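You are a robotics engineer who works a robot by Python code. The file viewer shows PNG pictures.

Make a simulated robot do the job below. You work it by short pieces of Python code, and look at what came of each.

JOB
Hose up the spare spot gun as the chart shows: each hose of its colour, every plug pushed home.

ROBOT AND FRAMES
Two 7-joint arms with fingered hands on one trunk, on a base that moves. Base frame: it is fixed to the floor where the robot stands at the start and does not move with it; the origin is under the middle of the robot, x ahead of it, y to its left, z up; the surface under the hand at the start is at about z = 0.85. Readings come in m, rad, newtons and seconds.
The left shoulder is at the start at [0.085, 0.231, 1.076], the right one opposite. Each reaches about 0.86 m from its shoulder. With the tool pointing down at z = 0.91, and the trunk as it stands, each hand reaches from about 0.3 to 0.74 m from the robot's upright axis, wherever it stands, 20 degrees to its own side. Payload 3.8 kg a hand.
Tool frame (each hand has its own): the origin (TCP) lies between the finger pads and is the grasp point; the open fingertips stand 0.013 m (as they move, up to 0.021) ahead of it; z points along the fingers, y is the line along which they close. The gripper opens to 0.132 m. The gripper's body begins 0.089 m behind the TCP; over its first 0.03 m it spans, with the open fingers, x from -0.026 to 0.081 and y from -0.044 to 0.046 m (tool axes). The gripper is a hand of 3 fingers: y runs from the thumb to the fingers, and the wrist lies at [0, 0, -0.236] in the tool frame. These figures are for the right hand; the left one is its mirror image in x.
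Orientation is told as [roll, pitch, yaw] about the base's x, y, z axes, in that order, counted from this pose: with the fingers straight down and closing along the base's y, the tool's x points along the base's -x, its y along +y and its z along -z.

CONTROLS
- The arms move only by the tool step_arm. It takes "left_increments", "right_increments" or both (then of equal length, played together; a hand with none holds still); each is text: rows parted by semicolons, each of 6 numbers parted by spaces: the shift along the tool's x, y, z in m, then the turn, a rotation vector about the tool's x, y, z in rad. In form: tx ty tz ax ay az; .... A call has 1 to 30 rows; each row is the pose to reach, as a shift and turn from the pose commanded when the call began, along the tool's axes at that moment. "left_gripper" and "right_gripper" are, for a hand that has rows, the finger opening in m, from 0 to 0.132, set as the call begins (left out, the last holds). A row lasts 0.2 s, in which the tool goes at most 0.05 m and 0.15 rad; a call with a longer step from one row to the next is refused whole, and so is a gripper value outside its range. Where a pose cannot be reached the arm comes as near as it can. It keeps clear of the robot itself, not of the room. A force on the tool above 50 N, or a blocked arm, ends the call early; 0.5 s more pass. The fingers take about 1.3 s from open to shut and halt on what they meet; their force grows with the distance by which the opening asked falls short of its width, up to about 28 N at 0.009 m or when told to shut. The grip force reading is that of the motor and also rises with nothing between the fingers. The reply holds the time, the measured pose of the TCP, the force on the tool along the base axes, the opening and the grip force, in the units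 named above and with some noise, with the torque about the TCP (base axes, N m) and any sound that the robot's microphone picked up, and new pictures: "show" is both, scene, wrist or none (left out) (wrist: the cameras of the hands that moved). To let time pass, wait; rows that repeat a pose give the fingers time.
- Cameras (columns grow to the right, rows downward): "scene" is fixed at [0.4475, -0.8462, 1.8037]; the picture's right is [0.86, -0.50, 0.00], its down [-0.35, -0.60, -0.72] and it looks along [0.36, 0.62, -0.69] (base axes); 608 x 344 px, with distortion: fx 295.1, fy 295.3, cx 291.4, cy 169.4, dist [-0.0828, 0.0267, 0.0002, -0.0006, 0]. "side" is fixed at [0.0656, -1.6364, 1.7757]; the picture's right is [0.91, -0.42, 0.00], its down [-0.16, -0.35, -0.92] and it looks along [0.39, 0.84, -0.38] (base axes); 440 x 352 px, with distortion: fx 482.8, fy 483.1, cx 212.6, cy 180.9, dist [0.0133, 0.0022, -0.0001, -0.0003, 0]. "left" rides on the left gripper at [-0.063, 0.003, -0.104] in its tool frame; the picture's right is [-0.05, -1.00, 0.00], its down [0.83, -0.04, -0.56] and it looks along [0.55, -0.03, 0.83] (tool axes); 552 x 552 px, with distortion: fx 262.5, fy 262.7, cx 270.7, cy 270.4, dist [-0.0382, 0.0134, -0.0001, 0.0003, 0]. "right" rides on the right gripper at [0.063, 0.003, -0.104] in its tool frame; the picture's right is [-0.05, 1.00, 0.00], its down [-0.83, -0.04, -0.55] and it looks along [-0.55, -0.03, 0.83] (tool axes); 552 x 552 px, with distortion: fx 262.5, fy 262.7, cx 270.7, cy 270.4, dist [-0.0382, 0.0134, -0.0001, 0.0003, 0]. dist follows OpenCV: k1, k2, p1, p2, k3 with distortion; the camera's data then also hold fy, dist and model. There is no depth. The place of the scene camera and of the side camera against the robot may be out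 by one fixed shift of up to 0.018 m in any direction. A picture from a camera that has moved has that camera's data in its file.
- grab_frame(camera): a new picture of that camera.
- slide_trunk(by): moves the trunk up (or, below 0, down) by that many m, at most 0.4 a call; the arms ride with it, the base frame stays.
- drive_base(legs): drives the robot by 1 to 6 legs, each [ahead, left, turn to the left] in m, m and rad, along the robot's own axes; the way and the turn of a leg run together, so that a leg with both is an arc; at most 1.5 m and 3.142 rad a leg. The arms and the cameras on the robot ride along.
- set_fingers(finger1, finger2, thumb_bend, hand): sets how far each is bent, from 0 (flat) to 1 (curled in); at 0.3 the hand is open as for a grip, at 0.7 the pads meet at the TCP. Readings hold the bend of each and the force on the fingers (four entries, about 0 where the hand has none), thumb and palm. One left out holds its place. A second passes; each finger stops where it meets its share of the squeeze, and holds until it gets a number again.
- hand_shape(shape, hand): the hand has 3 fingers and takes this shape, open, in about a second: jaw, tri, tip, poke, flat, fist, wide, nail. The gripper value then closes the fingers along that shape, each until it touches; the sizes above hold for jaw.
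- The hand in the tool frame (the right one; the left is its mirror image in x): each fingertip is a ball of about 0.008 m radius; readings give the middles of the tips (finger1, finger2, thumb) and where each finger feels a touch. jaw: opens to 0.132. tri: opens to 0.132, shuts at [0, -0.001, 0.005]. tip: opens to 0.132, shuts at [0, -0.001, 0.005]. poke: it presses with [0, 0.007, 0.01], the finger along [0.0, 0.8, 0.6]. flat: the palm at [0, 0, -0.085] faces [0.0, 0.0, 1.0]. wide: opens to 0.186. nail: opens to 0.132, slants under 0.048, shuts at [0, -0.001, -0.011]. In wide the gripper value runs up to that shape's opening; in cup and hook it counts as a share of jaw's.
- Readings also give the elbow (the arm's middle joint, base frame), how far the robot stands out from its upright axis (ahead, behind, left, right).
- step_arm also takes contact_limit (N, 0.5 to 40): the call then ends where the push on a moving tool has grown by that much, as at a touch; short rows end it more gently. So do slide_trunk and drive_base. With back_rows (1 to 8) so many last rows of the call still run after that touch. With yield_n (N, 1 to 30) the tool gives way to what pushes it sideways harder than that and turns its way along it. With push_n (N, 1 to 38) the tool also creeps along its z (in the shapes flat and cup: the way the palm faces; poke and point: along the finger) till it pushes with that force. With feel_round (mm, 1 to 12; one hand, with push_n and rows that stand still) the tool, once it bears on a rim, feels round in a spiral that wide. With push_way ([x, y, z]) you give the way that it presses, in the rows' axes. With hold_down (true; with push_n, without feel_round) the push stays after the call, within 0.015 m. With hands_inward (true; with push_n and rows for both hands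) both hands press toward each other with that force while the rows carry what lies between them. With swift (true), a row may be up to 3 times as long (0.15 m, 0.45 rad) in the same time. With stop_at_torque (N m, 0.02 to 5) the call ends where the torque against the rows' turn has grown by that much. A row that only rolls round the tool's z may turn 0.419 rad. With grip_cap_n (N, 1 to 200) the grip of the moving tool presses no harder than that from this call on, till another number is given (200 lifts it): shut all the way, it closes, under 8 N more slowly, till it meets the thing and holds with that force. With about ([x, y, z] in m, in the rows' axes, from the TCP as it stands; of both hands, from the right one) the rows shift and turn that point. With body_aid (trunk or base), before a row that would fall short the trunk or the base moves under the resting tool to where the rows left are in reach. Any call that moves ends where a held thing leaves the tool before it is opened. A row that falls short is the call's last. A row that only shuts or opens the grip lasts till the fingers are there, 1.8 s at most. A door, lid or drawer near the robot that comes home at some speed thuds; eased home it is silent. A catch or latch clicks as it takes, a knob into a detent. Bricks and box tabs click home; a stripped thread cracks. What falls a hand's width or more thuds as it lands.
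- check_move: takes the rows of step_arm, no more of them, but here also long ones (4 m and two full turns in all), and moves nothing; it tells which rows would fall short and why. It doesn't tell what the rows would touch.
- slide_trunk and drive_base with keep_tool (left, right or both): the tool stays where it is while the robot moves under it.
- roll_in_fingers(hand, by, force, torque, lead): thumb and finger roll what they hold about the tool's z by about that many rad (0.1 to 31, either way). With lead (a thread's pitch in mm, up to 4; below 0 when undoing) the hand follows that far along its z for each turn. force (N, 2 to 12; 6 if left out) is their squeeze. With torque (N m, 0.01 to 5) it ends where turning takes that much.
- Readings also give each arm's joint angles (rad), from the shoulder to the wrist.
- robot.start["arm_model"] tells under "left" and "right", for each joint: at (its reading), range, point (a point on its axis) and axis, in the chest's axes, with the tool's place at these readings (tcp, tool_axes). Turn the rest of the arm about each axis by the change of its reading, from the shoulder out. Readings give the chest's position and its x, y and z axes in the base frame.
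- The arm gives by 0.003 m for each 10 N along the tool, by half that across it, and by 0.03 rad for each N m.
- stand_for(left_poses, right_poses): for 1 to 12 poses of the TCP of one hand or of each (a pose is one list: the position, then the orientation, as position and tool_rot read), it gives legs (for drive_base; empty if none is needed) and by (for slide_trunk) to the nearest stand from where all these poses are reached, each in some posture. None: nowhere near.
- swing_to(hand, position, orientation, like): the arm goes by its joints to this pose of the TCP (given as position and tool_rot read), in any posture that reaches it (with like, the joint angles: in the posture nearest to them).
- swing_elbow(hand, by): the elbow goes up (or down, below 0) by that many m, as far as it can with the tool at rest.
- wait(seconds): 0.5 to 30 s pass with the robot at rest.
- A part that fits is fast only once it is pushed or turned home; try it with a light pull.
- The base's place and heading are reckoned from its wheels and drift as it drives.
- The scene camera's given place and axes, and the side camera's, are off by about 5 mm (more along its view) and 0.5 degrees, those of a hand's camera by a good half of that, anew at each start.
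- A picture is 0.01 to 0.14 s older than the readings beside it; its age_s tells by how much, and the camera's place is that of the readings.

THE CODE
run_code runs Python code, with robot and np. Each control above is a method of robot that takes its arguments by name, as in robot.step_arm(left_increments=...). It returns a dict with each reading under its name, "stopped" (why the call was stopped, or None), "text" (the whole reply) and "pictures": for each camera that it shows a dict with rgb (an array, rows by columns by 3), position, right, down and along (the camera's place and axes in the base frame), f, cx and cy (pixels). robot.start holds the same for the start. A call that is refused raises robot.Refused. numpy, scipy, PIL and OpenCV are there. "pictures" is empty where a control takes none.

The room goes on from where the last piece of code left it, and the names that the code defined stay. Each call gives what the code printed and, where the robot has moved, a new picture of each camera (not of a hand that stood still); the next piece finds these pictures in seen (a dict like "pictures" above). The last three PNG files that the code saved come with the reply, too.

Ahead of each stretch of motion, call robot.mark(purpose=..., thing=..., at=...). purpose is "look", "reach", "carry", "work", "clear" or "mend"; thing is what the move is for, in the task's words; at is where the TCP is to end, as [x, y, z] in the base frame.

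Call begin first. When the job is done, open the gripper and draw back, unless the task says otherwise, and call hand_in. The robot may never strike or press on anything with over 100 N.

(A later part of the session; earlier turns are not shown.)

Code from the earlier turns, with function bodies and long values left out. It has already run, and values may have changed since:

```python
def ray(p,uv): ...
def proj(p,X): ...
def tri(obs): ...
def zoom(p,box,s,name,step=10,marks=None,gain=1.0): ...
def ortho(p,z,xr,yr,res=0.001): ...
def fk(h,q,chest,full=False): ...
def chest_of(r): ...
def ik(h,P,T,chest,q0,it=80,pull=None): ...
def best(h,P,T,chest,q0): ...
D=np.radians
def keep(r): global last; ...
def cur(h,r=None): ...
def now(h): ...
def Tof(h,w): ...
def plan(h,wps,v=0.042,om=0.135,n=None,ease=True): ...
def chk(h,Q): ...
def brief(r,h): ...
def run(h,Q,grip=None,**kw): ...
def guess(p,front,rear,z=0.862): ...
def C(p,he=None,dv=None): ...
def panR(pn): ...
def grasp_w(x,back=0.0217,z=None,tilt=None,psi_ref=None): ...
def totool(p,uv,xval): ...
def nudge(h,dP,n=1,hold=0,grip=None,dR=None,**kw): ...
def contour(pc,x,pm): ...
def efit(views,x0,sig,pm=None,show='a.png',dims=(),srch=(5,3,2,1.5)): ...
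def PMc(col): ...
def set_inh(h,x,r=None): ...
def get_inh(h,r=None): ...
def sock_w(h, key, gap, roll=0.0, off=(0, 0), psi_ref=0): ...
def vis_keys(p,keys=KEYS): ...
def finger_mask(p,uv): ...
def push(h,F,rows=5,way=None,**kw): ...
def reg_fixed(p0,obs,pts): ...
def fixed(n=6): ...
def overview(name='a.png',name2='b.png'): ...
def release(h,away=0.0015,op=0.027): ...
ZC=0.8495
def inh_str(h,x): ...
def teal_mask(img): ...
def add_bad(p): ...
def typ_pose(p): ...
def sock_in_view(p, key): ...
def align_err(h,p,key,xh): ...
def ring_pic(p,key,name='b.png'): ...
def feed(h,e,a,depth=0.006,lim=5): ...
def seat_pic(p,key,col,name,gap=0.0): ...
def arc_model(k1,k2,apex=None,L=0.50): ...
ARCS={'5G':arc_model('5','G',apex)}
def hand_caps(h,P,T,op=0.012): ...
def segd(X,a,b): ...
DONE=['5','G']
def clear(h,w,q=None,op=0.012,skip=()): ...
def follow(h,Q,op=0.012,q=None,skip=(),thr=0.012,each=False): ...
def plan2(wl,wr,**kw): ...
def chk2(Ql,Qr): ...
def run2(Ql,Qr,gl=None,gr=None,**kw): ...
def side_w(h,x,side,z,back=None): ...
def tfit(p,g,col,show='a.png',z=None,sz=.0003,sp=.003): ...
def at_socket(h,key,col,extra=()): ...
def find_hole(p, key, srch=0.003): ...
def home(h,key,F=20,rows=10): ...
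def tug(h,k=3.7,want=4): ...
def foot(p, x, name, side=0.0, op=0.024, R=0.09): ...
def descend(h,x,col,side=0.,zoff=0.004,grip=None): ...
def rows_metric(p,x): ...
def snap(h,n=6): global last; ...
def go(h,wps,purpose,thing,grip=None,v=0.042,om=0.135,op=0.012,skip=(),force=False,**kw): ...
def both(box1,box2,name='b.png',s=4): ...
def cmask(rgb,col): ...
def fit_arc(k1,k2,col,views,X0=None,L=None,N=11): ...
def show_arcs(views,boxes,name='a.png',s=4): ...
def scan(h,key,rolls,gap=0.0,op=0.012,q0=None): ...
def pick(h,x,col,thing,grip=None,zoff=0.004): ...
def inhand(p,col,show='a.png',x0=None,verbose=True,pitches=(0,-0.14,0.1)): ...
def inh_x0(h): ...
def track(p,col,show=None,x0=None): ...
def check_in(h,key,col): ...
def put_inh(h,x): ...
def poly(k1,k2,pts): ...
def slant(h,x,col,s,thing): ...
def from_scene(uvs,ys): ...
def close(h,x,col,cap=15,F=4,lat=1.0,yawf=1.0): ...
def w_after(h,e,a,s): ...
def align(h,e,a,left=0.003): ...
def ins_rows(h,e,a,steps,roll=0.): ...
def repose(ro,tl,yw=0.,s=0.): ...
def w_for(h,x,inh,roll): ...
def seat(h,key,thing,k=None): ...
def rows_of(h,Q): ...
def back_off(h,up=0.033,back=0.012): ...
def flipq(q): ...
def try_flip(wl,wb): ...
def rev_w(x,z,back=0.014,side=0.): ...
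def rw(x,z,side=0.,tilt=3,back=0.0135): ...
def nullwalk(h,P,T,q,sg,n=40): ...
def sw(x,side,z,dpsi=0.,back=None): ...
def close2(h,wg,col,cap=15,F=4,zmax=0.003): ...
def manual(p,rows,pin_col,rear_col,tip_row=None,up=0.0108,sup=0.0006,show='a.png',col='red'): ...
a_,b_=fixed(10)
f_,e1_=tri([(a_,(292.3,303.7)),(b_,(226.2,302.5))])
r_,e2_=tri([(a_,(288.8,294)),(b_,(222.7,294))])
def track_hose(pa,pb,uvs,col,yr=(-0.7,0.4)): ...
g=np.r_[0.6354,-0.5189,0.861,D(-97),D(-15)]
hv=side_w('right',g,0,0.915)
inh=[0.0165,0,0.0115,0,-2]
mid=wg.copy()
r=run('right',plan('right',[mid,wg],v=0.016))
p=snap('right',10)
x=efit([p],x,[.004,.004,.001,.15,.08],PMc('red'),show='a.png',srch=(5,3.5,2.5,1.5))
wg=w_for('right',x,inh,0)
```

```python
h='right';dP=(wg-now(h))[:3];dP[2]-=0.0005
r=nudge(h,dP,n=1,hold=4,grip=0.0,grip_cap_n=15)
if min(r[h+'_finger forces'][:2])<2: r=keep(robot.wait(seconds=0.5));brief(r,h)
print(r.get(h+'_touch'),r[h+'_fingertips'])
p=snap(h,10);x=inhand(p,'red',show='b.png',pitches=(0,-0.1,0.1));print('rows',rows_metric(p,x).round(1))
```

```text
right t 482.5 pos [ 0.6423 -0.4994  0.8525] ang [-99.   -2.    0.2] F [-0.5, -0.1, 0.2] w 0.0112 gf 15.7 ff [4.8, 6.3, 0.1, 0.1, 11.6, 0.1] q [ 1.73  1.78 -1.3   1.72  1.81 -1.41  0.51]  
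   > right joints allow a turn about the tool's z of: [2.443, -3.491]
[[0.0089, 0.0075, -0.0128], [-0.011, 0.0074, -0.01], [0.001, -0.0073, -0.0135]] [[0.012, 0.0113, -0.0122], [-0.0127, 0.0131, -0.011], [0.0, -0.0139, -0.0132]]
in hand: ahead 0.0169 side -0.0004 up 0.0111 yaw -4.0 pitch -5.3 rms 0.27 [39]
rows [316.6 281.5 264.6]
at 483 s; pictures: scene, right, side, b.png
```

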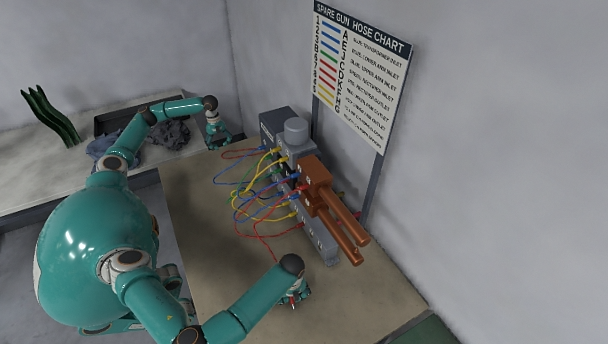

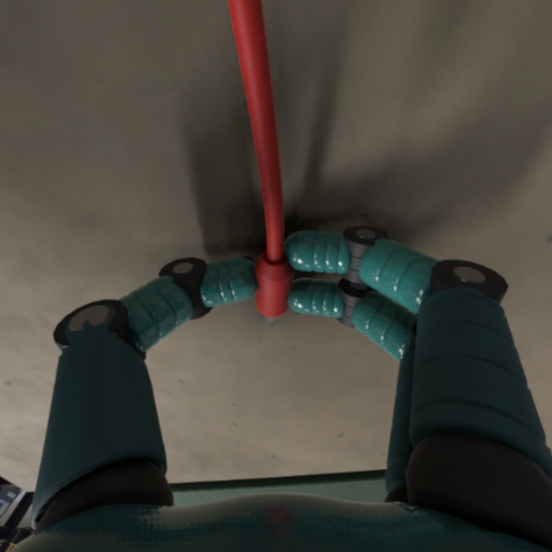

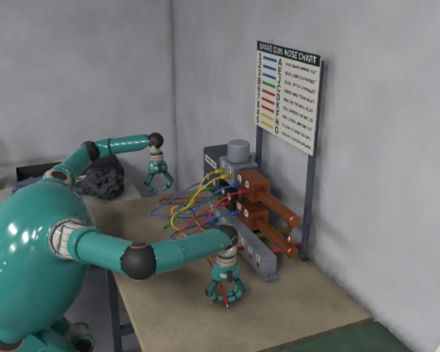

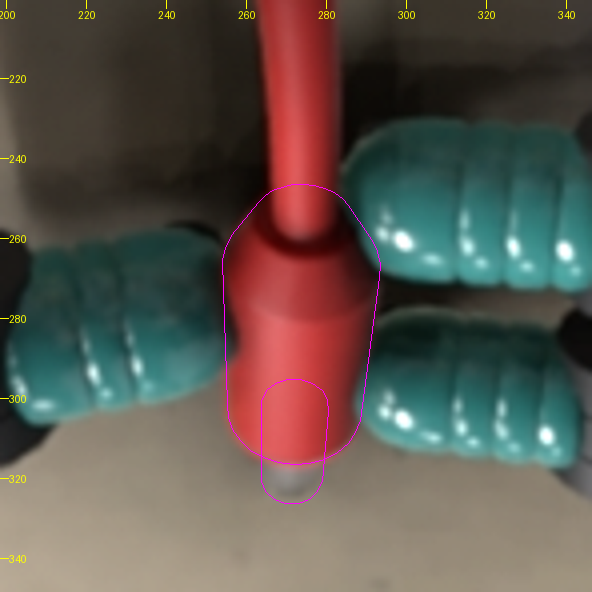

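```python
X0=poly('7','K',[[0.70,-0.345,0.89],[0.62,-0.35,0.92],[0.595,-0.33,0.98],[0.64,-0.31,1.04],[0.71,-0.30,1.095]])
scan('right','7',[10,20,30],0.0)
w7=sock_w('right','7',0.029,24);print(w7.round(3))
r=go('right',[[0.645,-0.497,0.872,-97,0,0],[0.69,-0.47,0.91,-58,8,6],[0.742,-0.385,0.897,-14,15,19],w7],'carry','red hose to socket 7',v=0.03)
if r:
    a_,b_=both((200,150,400,344),(150,130,330,350),name='c.png')
    p,e,a=at_socket('right','7','red')
```

```text
7 10 [ 0.802 -0.341  0.874  0.735 15.988 10.   ] e0.000 [ 1.75  1.32 -1.08  1.48  1.61 -1.32 -0.97] {'6D': (0.014, 'mid'), 'p6': (0.01, 'mid'), 'panel': (-0.001, 'tip')}
7 20 [ 0.802 -0.339  0.874  0.932 16.745 20.   ] e0.000 [ 1.6   1.33 -0.9   1.45  1.71 -1.27 -1.05] {'6D': (0.018, 'mid'), 'p6': (0.014, 'mid'), 'panel': (-0.001, 'tip')}
7 30 [ 0.802 -0.337  0.875  1.298 17.607 30.   ] e0.000 [ 1.45  1.31 -0.7   1.4   1.81 -1.25 -1.14] {'p6': (0.019, 'mid'), 'panel': (-0.001, 'tip')}
[ 0.773 -0.336  0.874  1.055 17.073 24.   ]
closest: {} q [ 1.72  1.48 -1.16  1.58  1.9  -1.08 -1.06] ik err 0.0000
right t 486.1 pos [ 0.7712 -0.334   0.8753] ang [ 1.7 17.3 24.3] F [-0.6, 0.7, 0.1] w 0.0097 gf 14.8 ff [5.1, 6.4, 0.0, 0.1, 12.3, 0.0] q [ 1.77  1.5  -1.22  1.59  1.93 -1.06 -1.08]  
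   > right joints allow a turn about the tool's z of: [4.189, -1.92]
in hand: ahead 0.0183 side -0.0013 up 0.0088 yaw -4.7 pitch -6.6 rms 0.22 [38]

hole [265.5 334.4] 0.03 vs [266.2 335. ]
err [ 0.0142 -0.0032  0.0016] [-0.5684  1.3516]
at 486 s; pictures: scene, right, side, c.png, a.png, b.png
```

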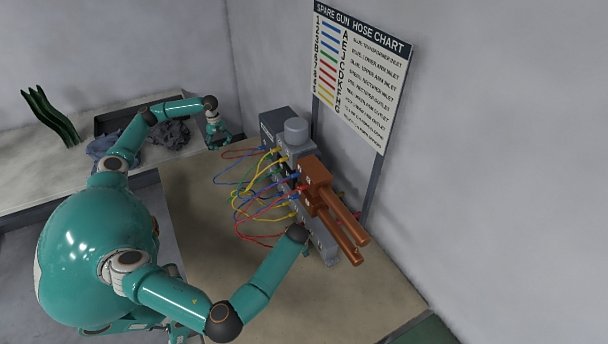

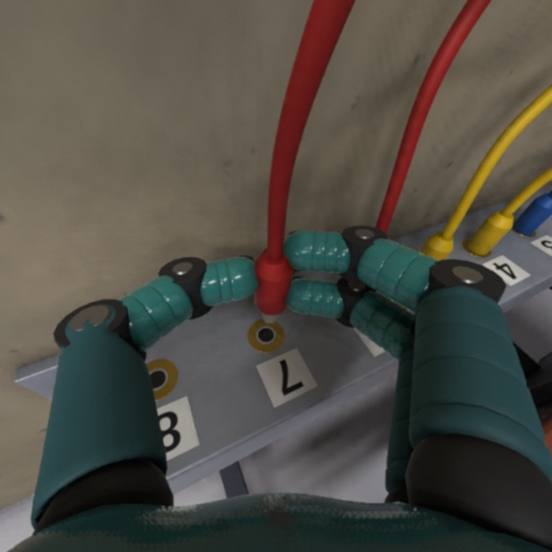

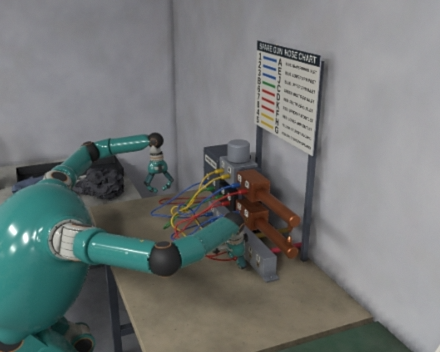

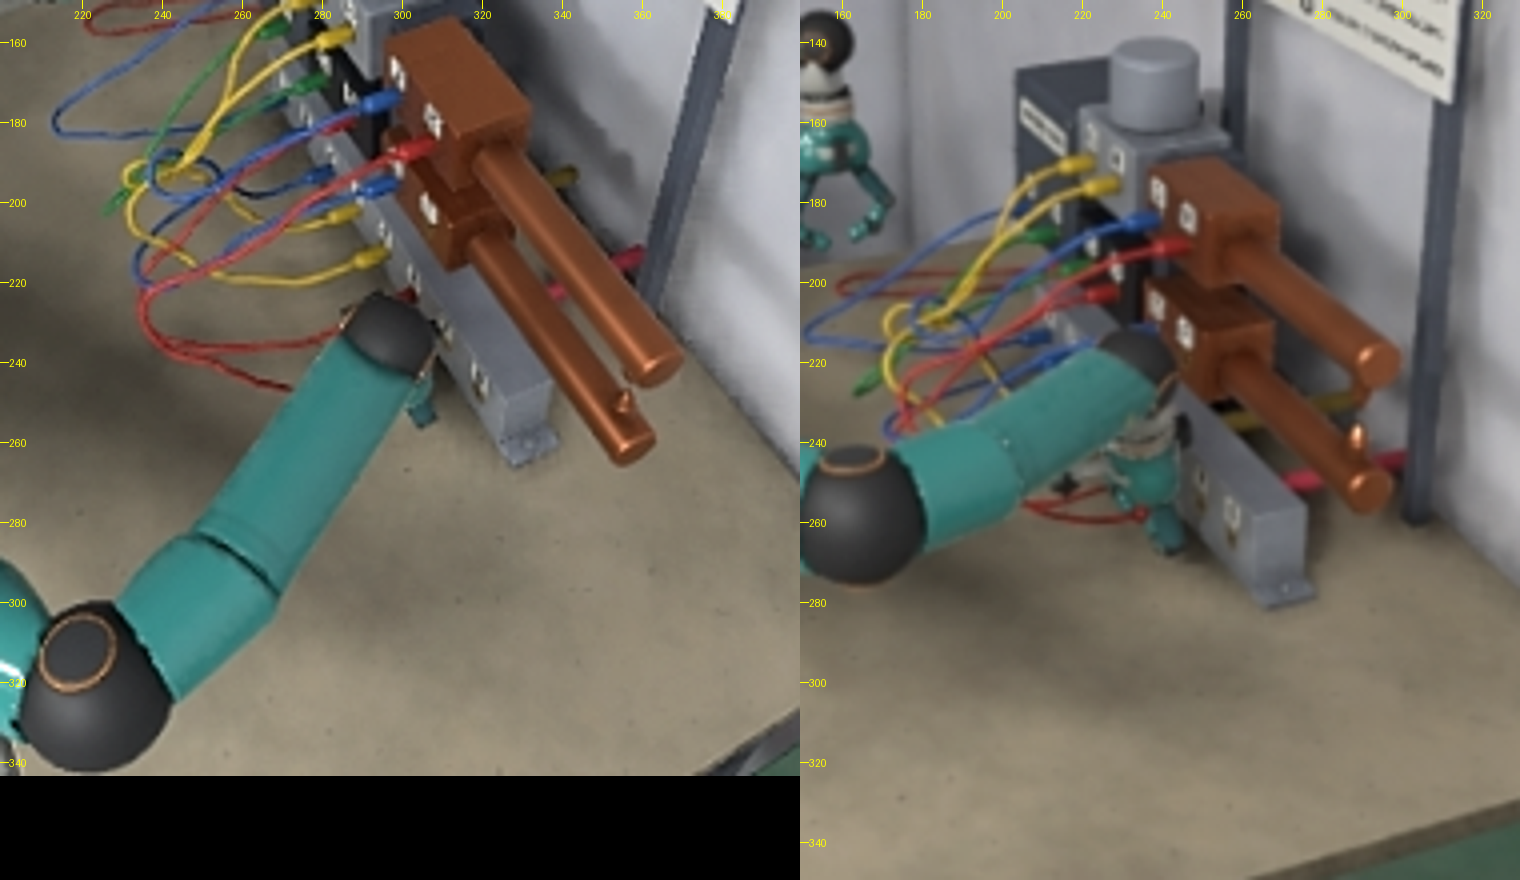

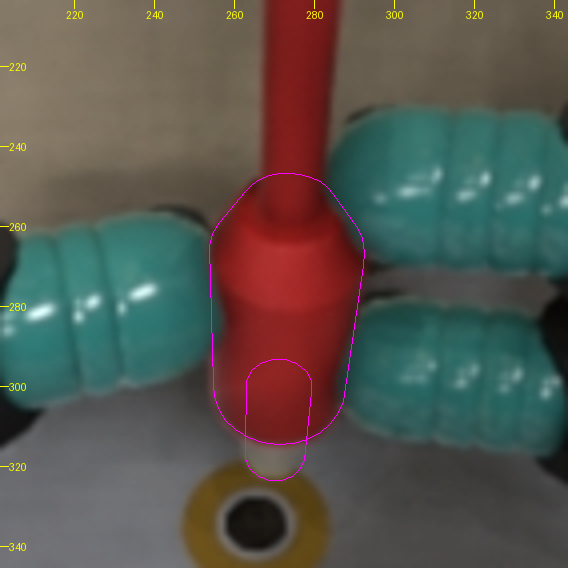

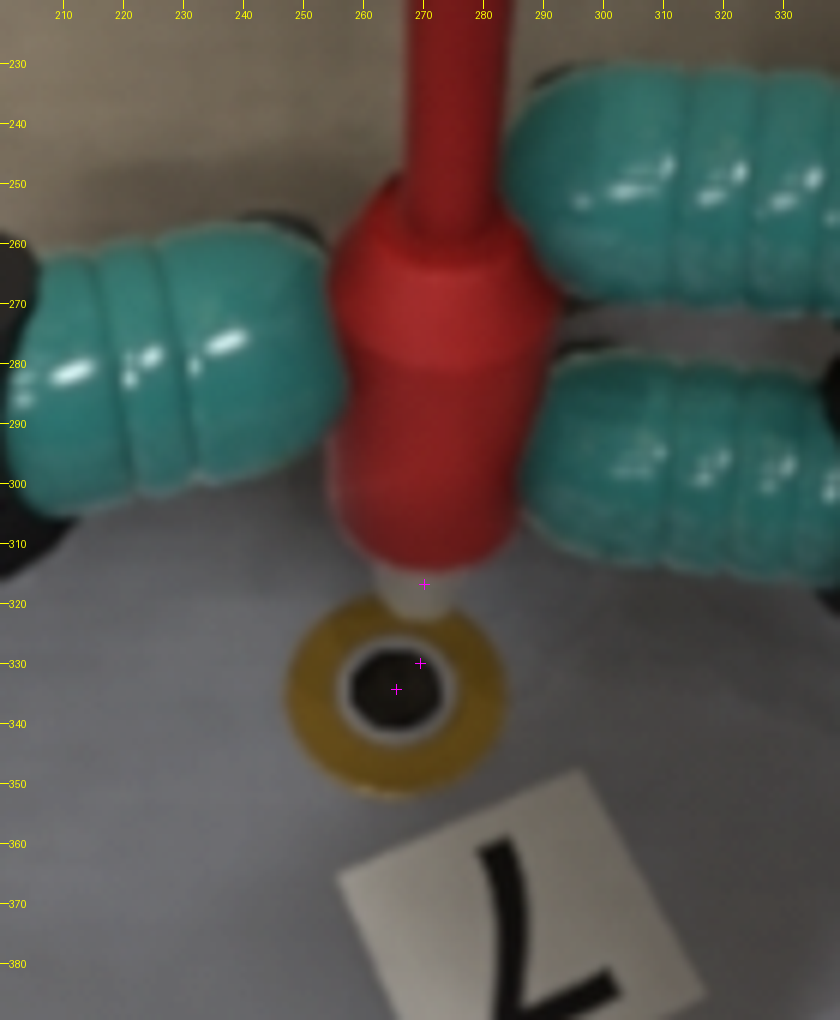

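```python
xh=manual(p,[315,281.2,264.3],269.4,273.6,323,up=0.0097)
e,a=align_err('right',p,'7',xh);print(e,a)
robot.mark(purpose='work',thing='red hose plug into socket 7',at=[float(v) for v in sock_w('right','7',0,24)[:3]])
r=feed('right',e,a,depth=0.0085)
p,e,a=check_in('right','7','red')
```

```text
in hand [16.9 -1.7  9.9 -5.3 -6.9] res [-1.  -0.2  0.5  0.  -0.   0.4  1.1]
[ 0.0157 -0.0022  0.0011] [-0.1163  1.9153]
right t 488.4 pos [ 0.7932 -0.3378  0.8758] ang [ 2.3 19.1 23.7] F [0.4, 0.9, -0.7] w 0.0096 gf 14.9 ff [5.1, 6.7, 0.1, 0.0, 11.9, 0.0] q [ 1.77  1.45 -1.21  1.51  1.92 -1.06 -1.12] STOP stopped in row 6 (right hand): the force on the tool changed by as much as was asked; the commanded pose now lies on the row's line, as far along as the tool got
   > right joints allow a turn about the tool's z of: [4.189, -1.92]
   > stopped in row 6 (right hand): the force on the tool changed by as much as was asked; the commanded pose now lies on the row's line, as far along as the tool got
in hand: ahead 0.0173 side -0.0015 up 0.0099 yaw -5.3 pitch -7.3 rms 0.21 [36]
ring [270.7 309.9] 0.11 err [-0.0072  0.0003  0.0007] [-0.1637  0.4906]
at 488 s; pictures: scene, right, side, a.png, b.png
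```

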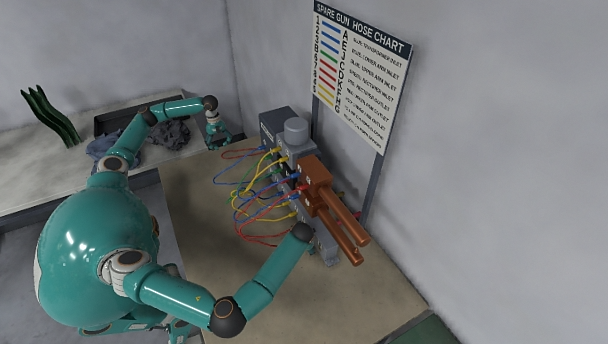

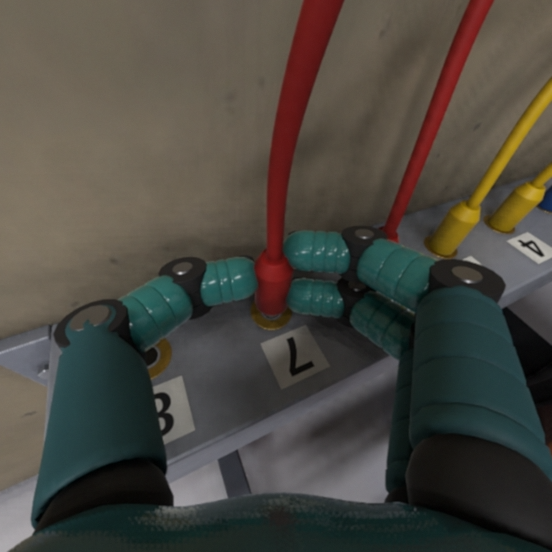

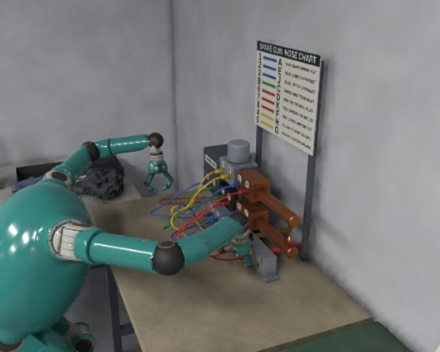

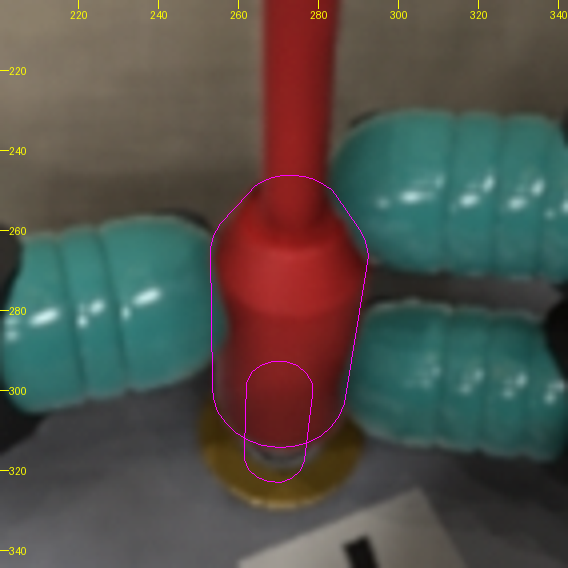

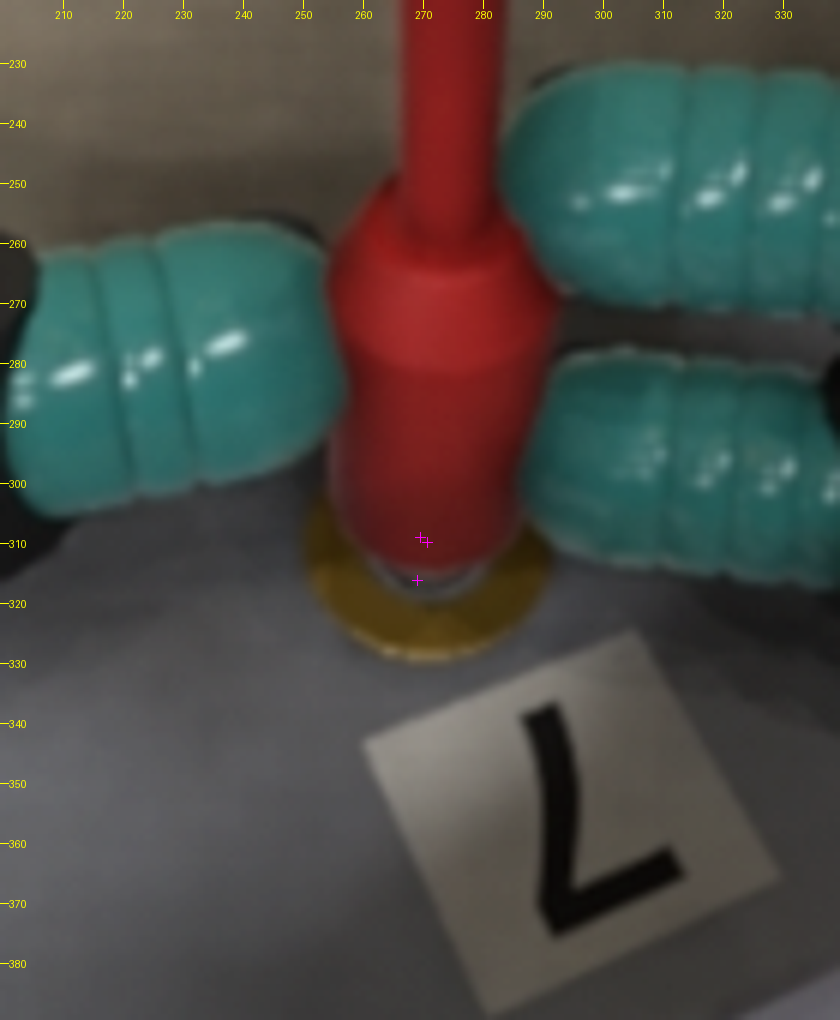

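```python
ok=seat('right','7','red',k=2.4);print(ok,DONE)
pl=snap('left',10);q_=dict(C(pl));q_['rgb']=np.clip(pl['rgb']*1.6,0,255).astype(np.uint8)
ortho(q_,0.854,(0.64,0.84),(0.19,0.39),0.00022).save('c.png')
```

```text
right t 490.6 pos [ 0.8045 -0.3384  0.8745] ang [ 2.3 18.8 23.6] F [-18.8, 0.0, 0.7] w 0.0108 gf 14.8 ff [9.1, 8.2, 0.0, 0.0, 14.5, 0.0] q [ 1.78  1.41 -1.2   1.44  1.92 -1.09 -1.15]  
   > right joints allow a turn about the tool's z of: [4.189, -1.745]
   > heard: snap
[-11.96, 1.54, 0.93] [0.02, -0.19, -0.09] [[0.0091, 0.0072, -0.0131], [-0.0104, 0.0066, -0.0104], [-0.0001, -0.0078, -0.0127]]
right t 491.4 pos [ 0.8044 -0.3378  0.8748] ang [ 2.2 19.1 23.7] F [-0.3, 1.4, -1.0] w 0.0101 gf 15.4 ff [5.7, 6.8, 0.0, 0.0, 11.8, 0.0] q [ 1.77  1.42 -1.2   1.46  1.91 -1.08 -1.14]  
   > right joints allow a turn about the tool's z of: [4.189, -1.92]
pull -0.4 N
right t 491.8 pos [ 0.8041 -0.3379  0.8749] ang [ 2.2 19.1 23.7] F [3.4, 2.0, -0.8] w 0.0101 gf 15.5 ff [5.1, 7.0, 0.1, 0.0, 11.4, 0.0] q [ 1.77  1.42 -1.19  1.47  1.91 -1.08 -1.13]  
   > right joints allow a turn about the tool's z of: [4.189, -1.92]
pull 3.3 N
right t 493.2 pos [ 0.8012 -0.3389  0.8748] ang [ 2.2 19.  23.8] F [-0.9, -0.4, -0.5] w 0.0233 gf 0.0 ff [0.0, 0.1, 0.0, 0.0, 0.0, 0.0] q [ 1.77  1.43 -1.19  1.47  1.91 -1.08 -1.13]  
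   > right joints allow a turn about the tool's z of: [4.189, -1.92]
True ['5', 'G', '6', 'D', '4', 'H', 'J', '3', 'E', '2', 'C', 'B', '1', 'A', 'K', '7']
at 493 s; pictures: scene, right, side, b.png, c.png
```

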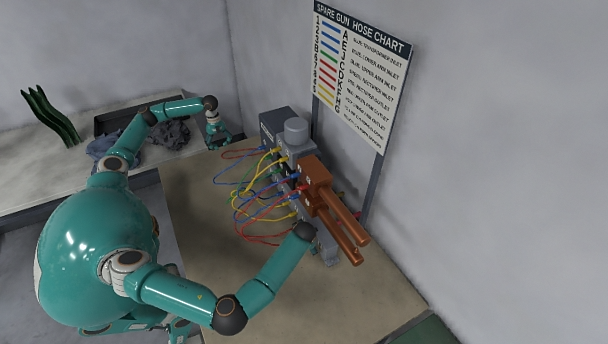

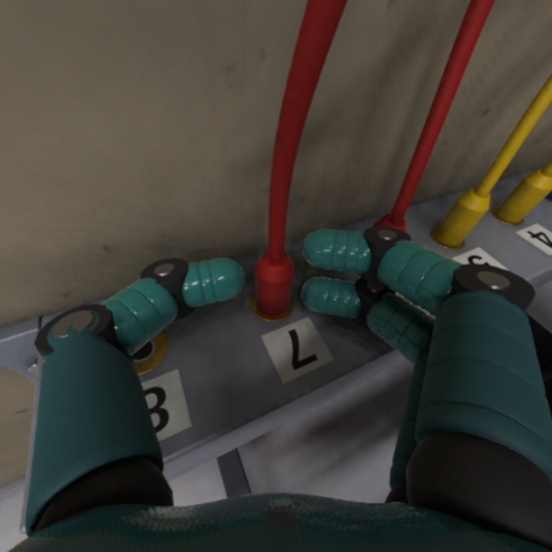

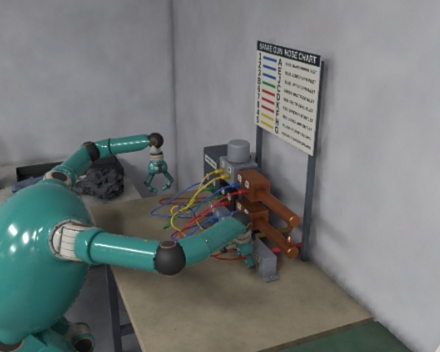

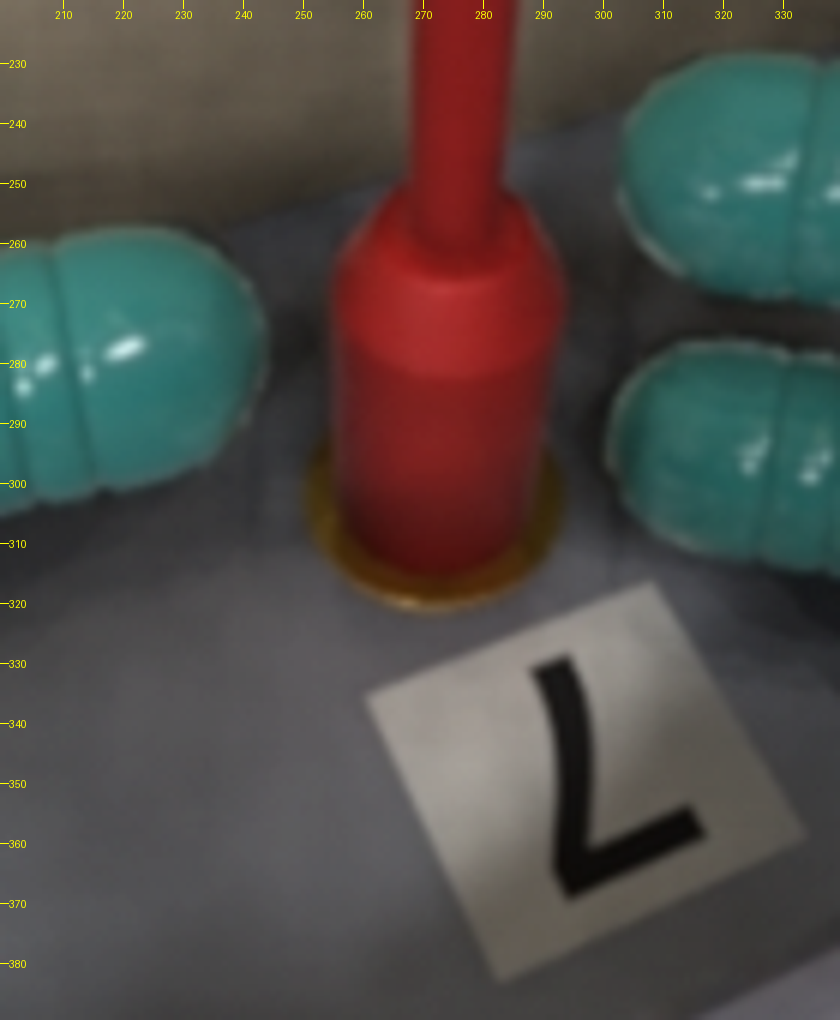

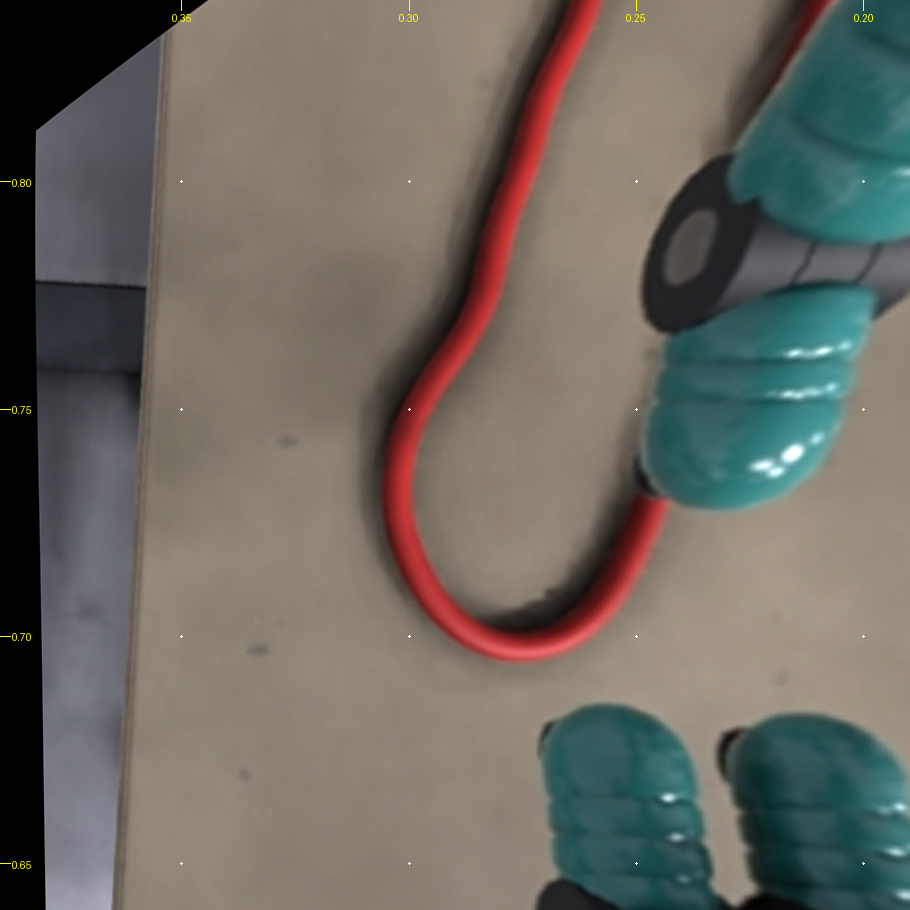

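```python
X0=poly('7','K',[[0.70,-0.345,0.895],[0.62,-0.33,0.93],[0.59,-0.30,0.99],[0.64,-0.30,1.04],[0.71,-0.30,1.095]])
a_,b_=fixed(8);pr=snap('right')
ARCS['7K']=fit_arc('7','K','red',[a_,b_,C(pr)],X0,L=0.5,N=15)
wl=[[0.701,0.279,0.875,-94,4,0],[0.700,0.276,ZC+0.004,-95,3,0]]
wr=[back_off('right',0.028,0.014),[0.745,-0.42,0.95,8,14,18],[0.65,-0.49,1.01,25,11,6],[0.56,-0.50,1.03,45,10,0]]
Ql,Qr=plan2(wl,wr);t=chk2(Ql,Qr);print(len(Ql),t[:30]);follow('right',Qr,op=0.024,thr=0.03,skip=('7',))
if t.startswith('every'):
    robot.mark(purpose='reach',thing='last red hose, by its loop',at=[0.700,0.276,ZC])
    r=run2(Ql,Qr)
    pl=snap('left');zoom(pl,(150,170,420,380),4,'a.png',step=20,gain=1.5)
```

```text
7K len 0.507 [[0.786, -0.342, 0.886], [0.735, -0.337, 0.89], [0.688, -0.326, 0.906], [0.648, -0.322, 0.938], [0.608, -0.305, 0.966], [0.579, -0.279, 0.998], [0.614, -0.281, 1.035], [0.657, -0.291, 1.059], [0.702, -0.29, 1.083], [0.746, -0.293, 1.107]]
11 every row is in reach
left fin
closest: {'7K': (0.008, 'tip', 0), 'panel': (0.016, 'tip', 0)} q [ 1.98  2.08 -1.07  1.83  2.05 -1.74 -2.01] ik err 0.0000
left t 495.9 pos [0.701  0.2773 0.851 ] ang [-95.1   3.    0.1] F [0.2, -0.3, -0.1] w 0.0234 gf 0.1 ff [0.1, 0.1, 0.0, 0.1, 0.1, 0.1] q [ 1.64  1.4  -0.97  1.64  1.66 -1.62 -2.59]  
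   > left joints allow a turn about the tool's z of: [0.349, -5.585]
   > right joints allow a turn about the tool's z of: [5.061, -0.873]
right t 495.9 pos [ 0.5595 -0.4988  1.032 ] ang [45.  10.3 -0.1] F [-0.2, 0.8, -0.2] w 0.0233 gf 0.1 ff [0.0, 0.0, 0.0, 0.1, 0.0, 0.1] q [ 1.98  2.08 -1.06  1.84  2.06 -1.74 -2.01]  
   > left joints allow a turn about the tool's z of: [0.349, -5.585]
   > right joints allow a turn about the tool's z of: [5.061, -0.873]
at 496 s; pictures: scene, right, left, side, a.png
```

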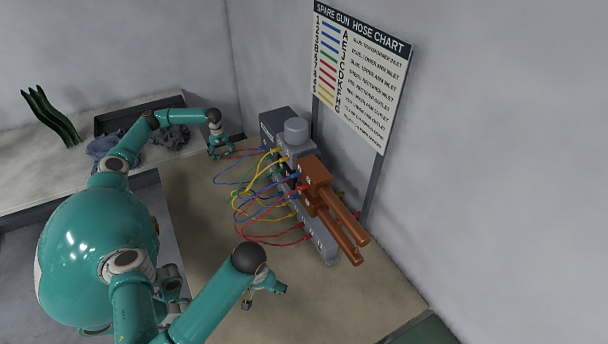

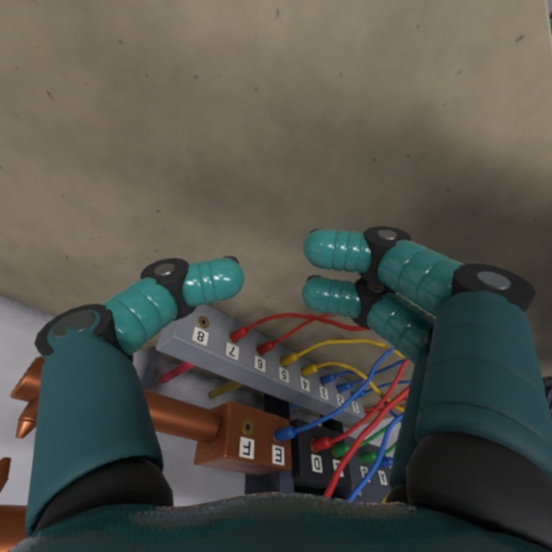

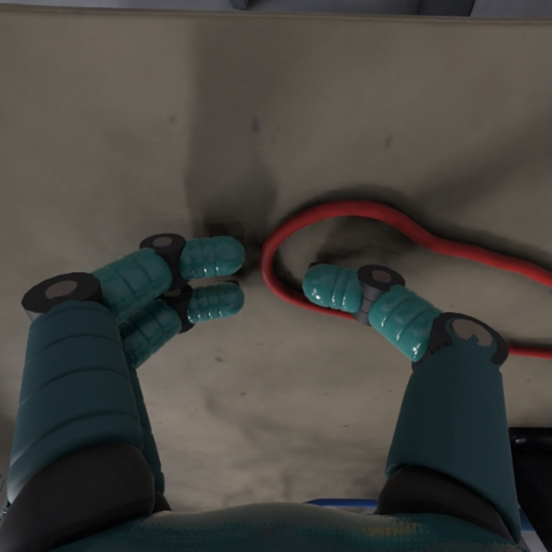

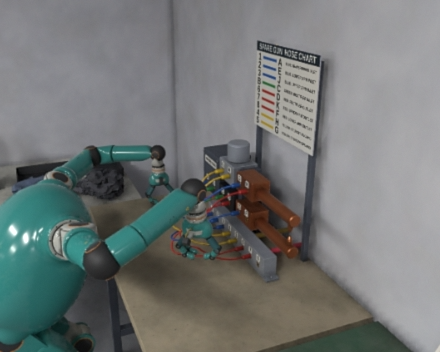

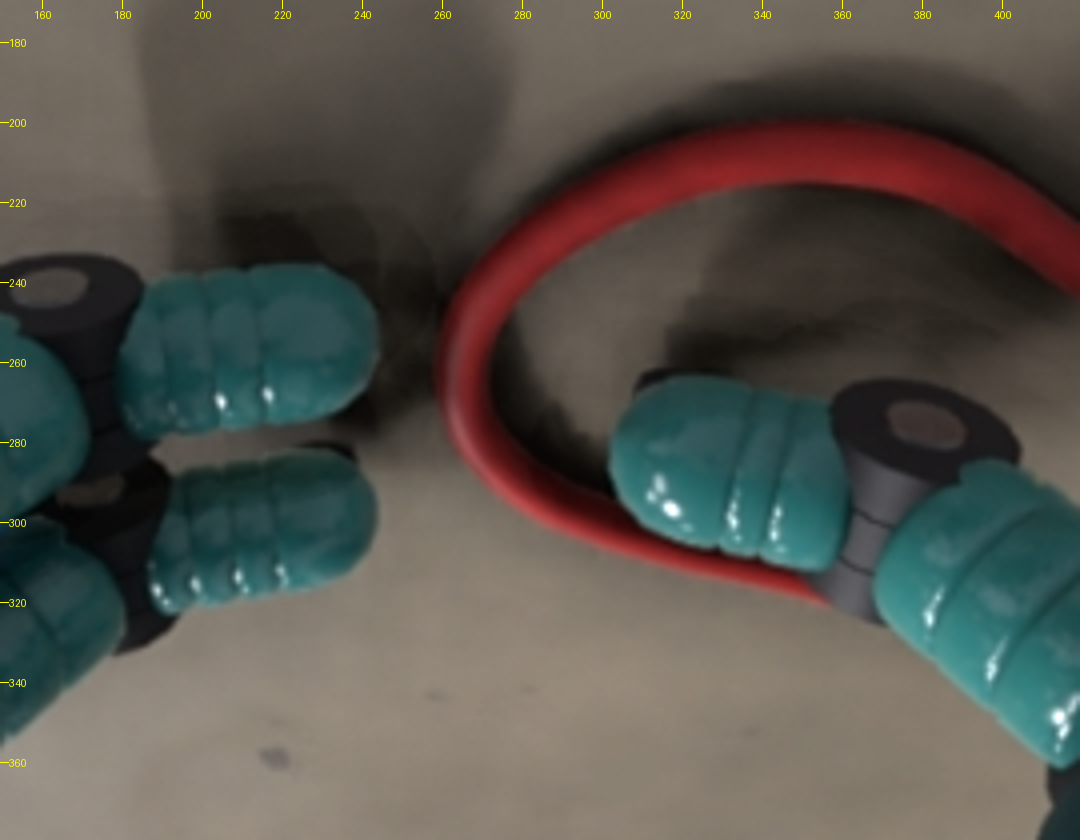

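```python
h='left';dn=list(map(float,cur(h)[1].T@np.array([0,0,-1.])))
r=nudge(h,[0,0,0],n=4,push_n=3,push_way=dn);print(r.get(h+'_touch'))
if r[h+'_wrist_force'][2]<1.2: r=nudge(h,[0,0,0],n=3,push_n=3,push_way=dn);print(r.get(h+'_touch'))
r=nudge(h,[0,0,0],n=5,grip=0.0,grip_cap_n=8,push_n=3,push_way=dn);print(r.get(h+'_touch'),r[h+'_fingertips'])
pl=snap('left');zoom(pl,(150,170,420,380),4,'a.png',step=20,gain=1.5)
```

```text
left t 496.9 pos [0.7001 0.2774 0.8468] ang [-95.   3.  -0.] F [0.3, 0.4, 0.2] w 0.0234 gf 0.1 ff [0.8, 0.0, 0.0, 0.0, 0.0, 0.1] q [ 1.63  1.4  -0.97  1.64  1.66 -1.62 -2.59]  
   > left joints allow a turn about the tool's z of: [0.349, -5.585]
[[-0.0163, 0.0151, -0.0029], None, None]
left t 497.7 pos [0.6996 0.2774 0.8464] ang [-95.   3.  -0.] F [-1.0, 1.1, 4.2] w 0.0244 gf 0.0 ff [3.8, 0.1, 0.0, 0.1, 0.4, 0.1] q [ 1.63  1.4  -0.97  1.64  1.66 -1.61 -2.59]  
   > left joints allow a turn about the tool's z of: [0.349, -5.585]
[[-0.0169, 0.0149, -0.0043], None, [-0.0036, -0.0165, -0.0027]]
left t 499.2 pos [0.7011 0.2777 0.8484] ang [-95.    3.    0.1] F [-1.3, 0.5, 6.0] w 0.0 gf 0.3 ff [1.8, 0.0, 0.0, 0.1, 2.7, 0.0] q [ 1.63  1.4  -0.97  1.65  1.66 -1.62 -2.59]  
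   > left joints allow a turn about the tool's z of: [0.349, -5.585]
[[-0.0124, 0.0054, -0.0022], None, [-0.005, -0.0039, -0.002]] [[-0.0128, 0.0058, -0.0099], [0.0118, 0.0053, -0.0091], [-0.0013, -0.0103, -0.011]]
at 499 s; pictures: scene, left, side, a.png
```

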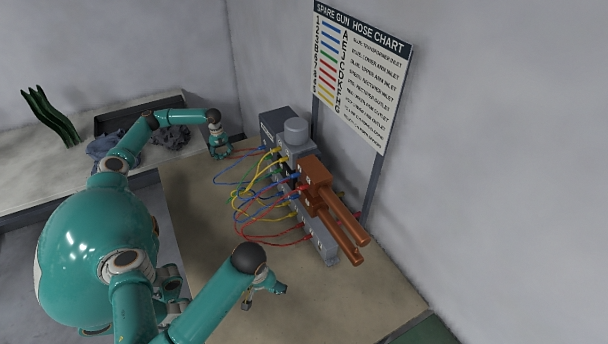

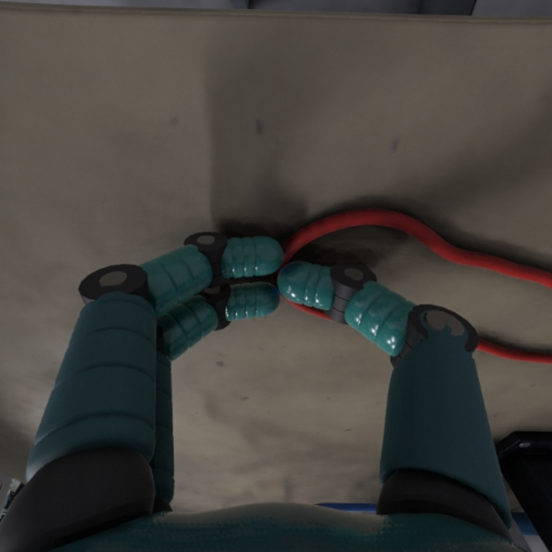

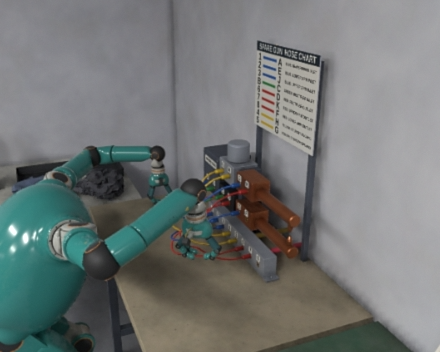

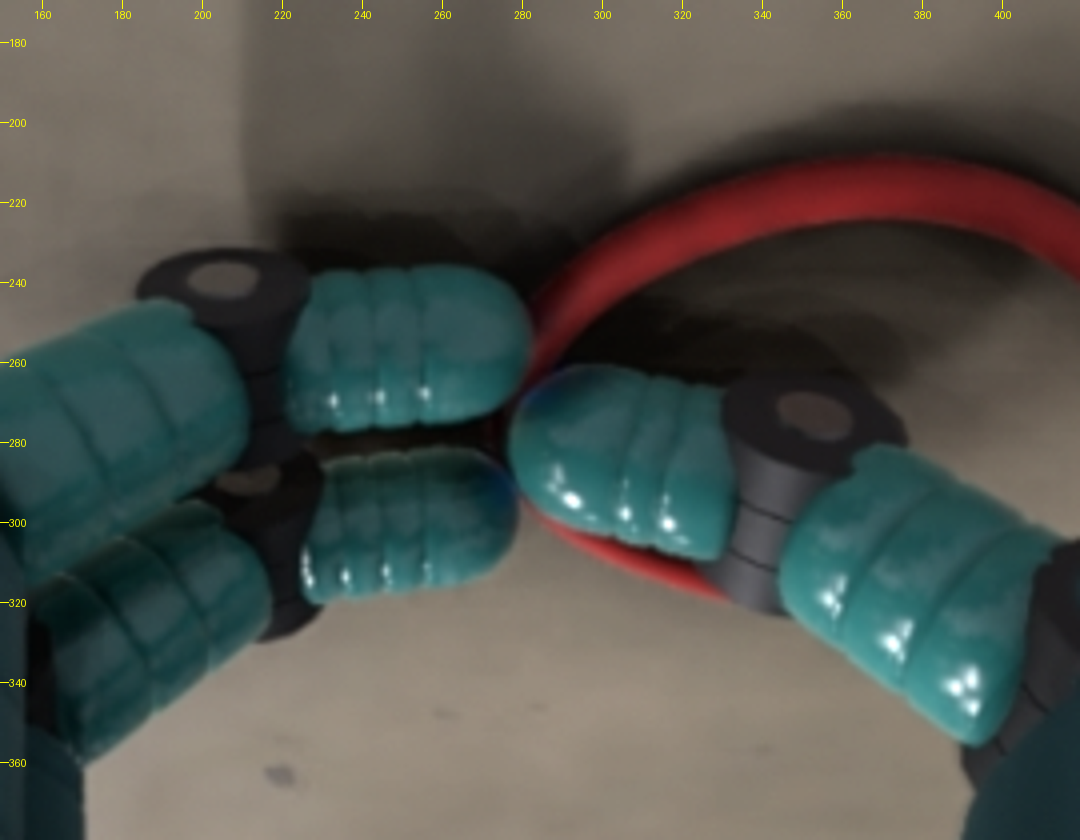

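```python
z0=now('left')[2]
wl=[[0.63,0.284,z0,-92,3,0],[0.54,0.272,z0,-76,2,0],[0.495,0.20,z0,-52,1,0],[0.465,0.07,z0,-27,1,0],[0.45,-0.10,z0,-12,2,0],[0.45,-0.24,z0,-5,2,0]]
Q=plan('left',wl,v=0.028);t=chk('left',Q);print(len(Q),t[:250]);follow('left',Q,op=0.0,thr=0.03)
if t.startswith('every'):
    robot.mark(purpose='carry',thing='last red hose within the right hand\'s reach',at=[0.45,-0.24,float(z0)])
    dn=list(map(float,cur('left')[1].T@np.array([0,0,-1.])))
    r=run('left',Q[:9],push_n=2,push_way=dn);print(r.get('left_touch'))
    pl=snap('left',2);zoom(pl,(100,120,552,420),3,'a.png',step=20,gain=1.5)
```

```text
26 left hand would fall short: row 11, 12, 13, 14, 15, 16, 17, 18, 19 (row 11: joint 4, 6 at its end (1 is at the shoulder); short by 0.019 m and 0.07 rad; another posture of the arm reaches the last pose; with body_aid the robot looks for a place from 
closest: {'1A': (0.018, 'upper', 22)} q [ 1.98  0.01 -1.06  1.64  1.37 -1.88  0.33] ik err 0.0000
at 499 s; pictures: scene, side
```

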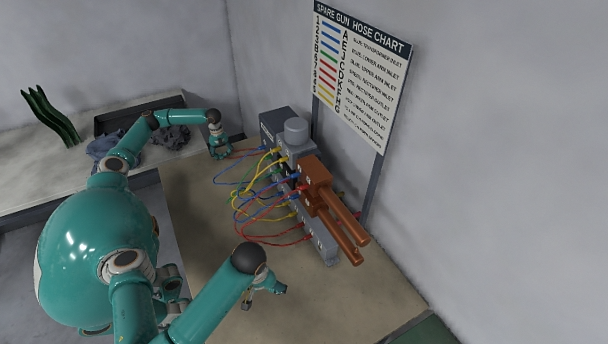

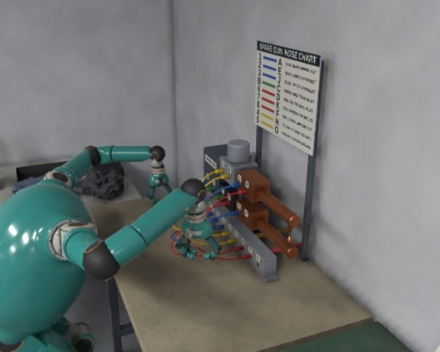

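```python
c=chest_of(last)
for wl in ([[0.64,0.28,z0,-88,3,0],[0.57,0.245,z0,-66,1,0],[0.535,0.165,z0,-42,-1,0],[0.50,0.05,z0,-26,-1,0],[0.47,-0.10,z0,-14,1,0],[0.455,-0.24,z0,-7,2,0]],
           [[0.64,0.28,z0,-88,3,0],[0.58,0.24,z0,-66,0,0],[0.545,0.16,z0,-42,-3,0],[0.515,0.05,z0,-26,-3,0],[0.485,-0.10,z0,-14,0,0],[0.465,-0.24,z0,-7,2,0]]):
    Q=plan('left',wl,v=0.028);t=chk('left',Q);print(len(Q),t.split('\n')[0][:250]);follow('left',Q,op=0.0,thr=0.04)
    q=np.array(last['left_joint angles'])
    for i,w_ in enumerate(Q):
        q,e=ik('left',w_[:3],Tof('left',w_),c,q,it=30)
        if i%4==0:
            qb,eb=best('left',w_[:3],Tof('left',w_),c,q);print(i,w_[:2].round(2),q.round(2),fk('left',q,c,True)[2][3].round(2),'best',qb.round(2),fk('left',qb,c,True)[2][3].round(2))
print(last['left_elbow'])
```

```text
25 every row is in reach
closest: {} q [ 2.15  0.1  -1.22  1.64  1.55 -1.67  0.3 ] ik err 0.0000
0 [0.68 0.28] [ 1.61  1.46 -0.96  1.72  1.68 -1.6  -2.54] [0.43 0.45 1.07] best [ 1.75  1.49 -1.15  1.73  1.73 -1.52 -2.55] [0.43 0.45 1.09]
4 [0.58 0.26] [ 1.53  1.67 -0.93  2.17  1.73 -1.5  -1.9 ] [0.38 0.48 1.1 ] best [ 1.53  1.67 -0.93  2.17  1.73 -1.5  -1.9 ] [0.38 0.48 1.1 ]
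8 [0.54 0.17] [ 1.66  1.44 -0.95  2.35  1.71 -1.62 -0.99] [0.44 0.45 1.07] best [ 1.75  1.47 -1.07  2.36  1.72 -1.57 -1.  ] [0.44 0.45 1.09]
12 [0.5  0.07] [ 1.81  1.07 -1.04  2.38  1.68 -1.69 -0.33] [0.52 0.36 1.05] best [ 2.02  1.14 -1.29  2.38  1.73 -1.51 -0.35] [0.52 0.36 1.1 ]
16 [ 0.48 -0.04] [ 1.95  0.69 -1.13  2.25  1.63 -1.7   0.09] [0.57 0.24 1.05] best [ 2.21  0.77 -1.4   2.25  1.72 -1.42  0.06] [0.56 0.24 1.13]
20 [ 0.46 -0.15] [ 2.06  0.36 -1.2   1.98  1.57 -1.69  0.29] [0.57 0.13 1.05] best [ 2.29  0.43 -1.41  1.98  1.72 -1.42  0.27] [0.56 0.13 1.13]
24 [ 0.46 -0.24] [ 2.15  0.1  -1.22  1.64  1.55 -1.67  0.3 ] [0.54 0.04 1.06] best [ 2.35  0.15 -1.4   1.64  1.73 -1.44  0.29] [0.54 0.04 1.12]
24 every row is in reach
closest: {'1A': (0.032, 'palm', 12)} q [ 2.15  0.11 -1.22  1.62  1.55 -1.66  0.27] ik err 0.0000
0 [0.68 0.28] [ 1.61  1.46 -0.96  1.73  1.68 -1.6  -2.54] [0.43 0.45 1.07] best [ 1.75  1.49 -1.15  1.73  1.73 -1.52 -2.55] [0.43 0.45 1.09]
4 [0.59 0.25] [ 1.56  1.62 -0.93  2.16  1.71 -1.54 -1.84] [0.39 0.48 1.09] best [ 1.6   1.63 -0.98  2.16  1.72 -1.52 -1.84] [0.39 0.47 1.09]
8 [0.54 0.15] [ 1.7   1.35 -0.98  2.3   1.71 -1.67 -0.93] [0.46 0.43 1.06] best [ 1.94  1.41 -1.28  2.31  1.75 -1.53 -0.95] [0.46 0.43 1.11]
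12 [0.51 0.05] [ 1.84  0.99 -1.07  2.29  1.7  -1.71 -0.31] [0.54 0.34 1.05] best [ 2.12  1.07 -1.39  2.29  1.77 -1.46 -0.35] [0.53 0.34 1.12]
16 [ 0.49 -0.06] [ 1.97  0.63 -1.15  2.14  1.63 -1.7   0.08] [0.57 0.22 1.05] best [ 2.22  0.71 -1.42  2.15  1.74 -1.42  0.05] [0.56 0.22 1.13]
20 [ 0.47 -0.17] [ 2.08  0.3  -1.2   1.86  1.57 -1.68  0.26] [0.57 0.11 1.05] best [ 2.3   0.36 -1.41  1.86  1.73 -1.43  0.24] [0.56 0.11 1.12]
[0.4472, 0.4456, 1.0607]
at 499 s; pictures: scene, side
```

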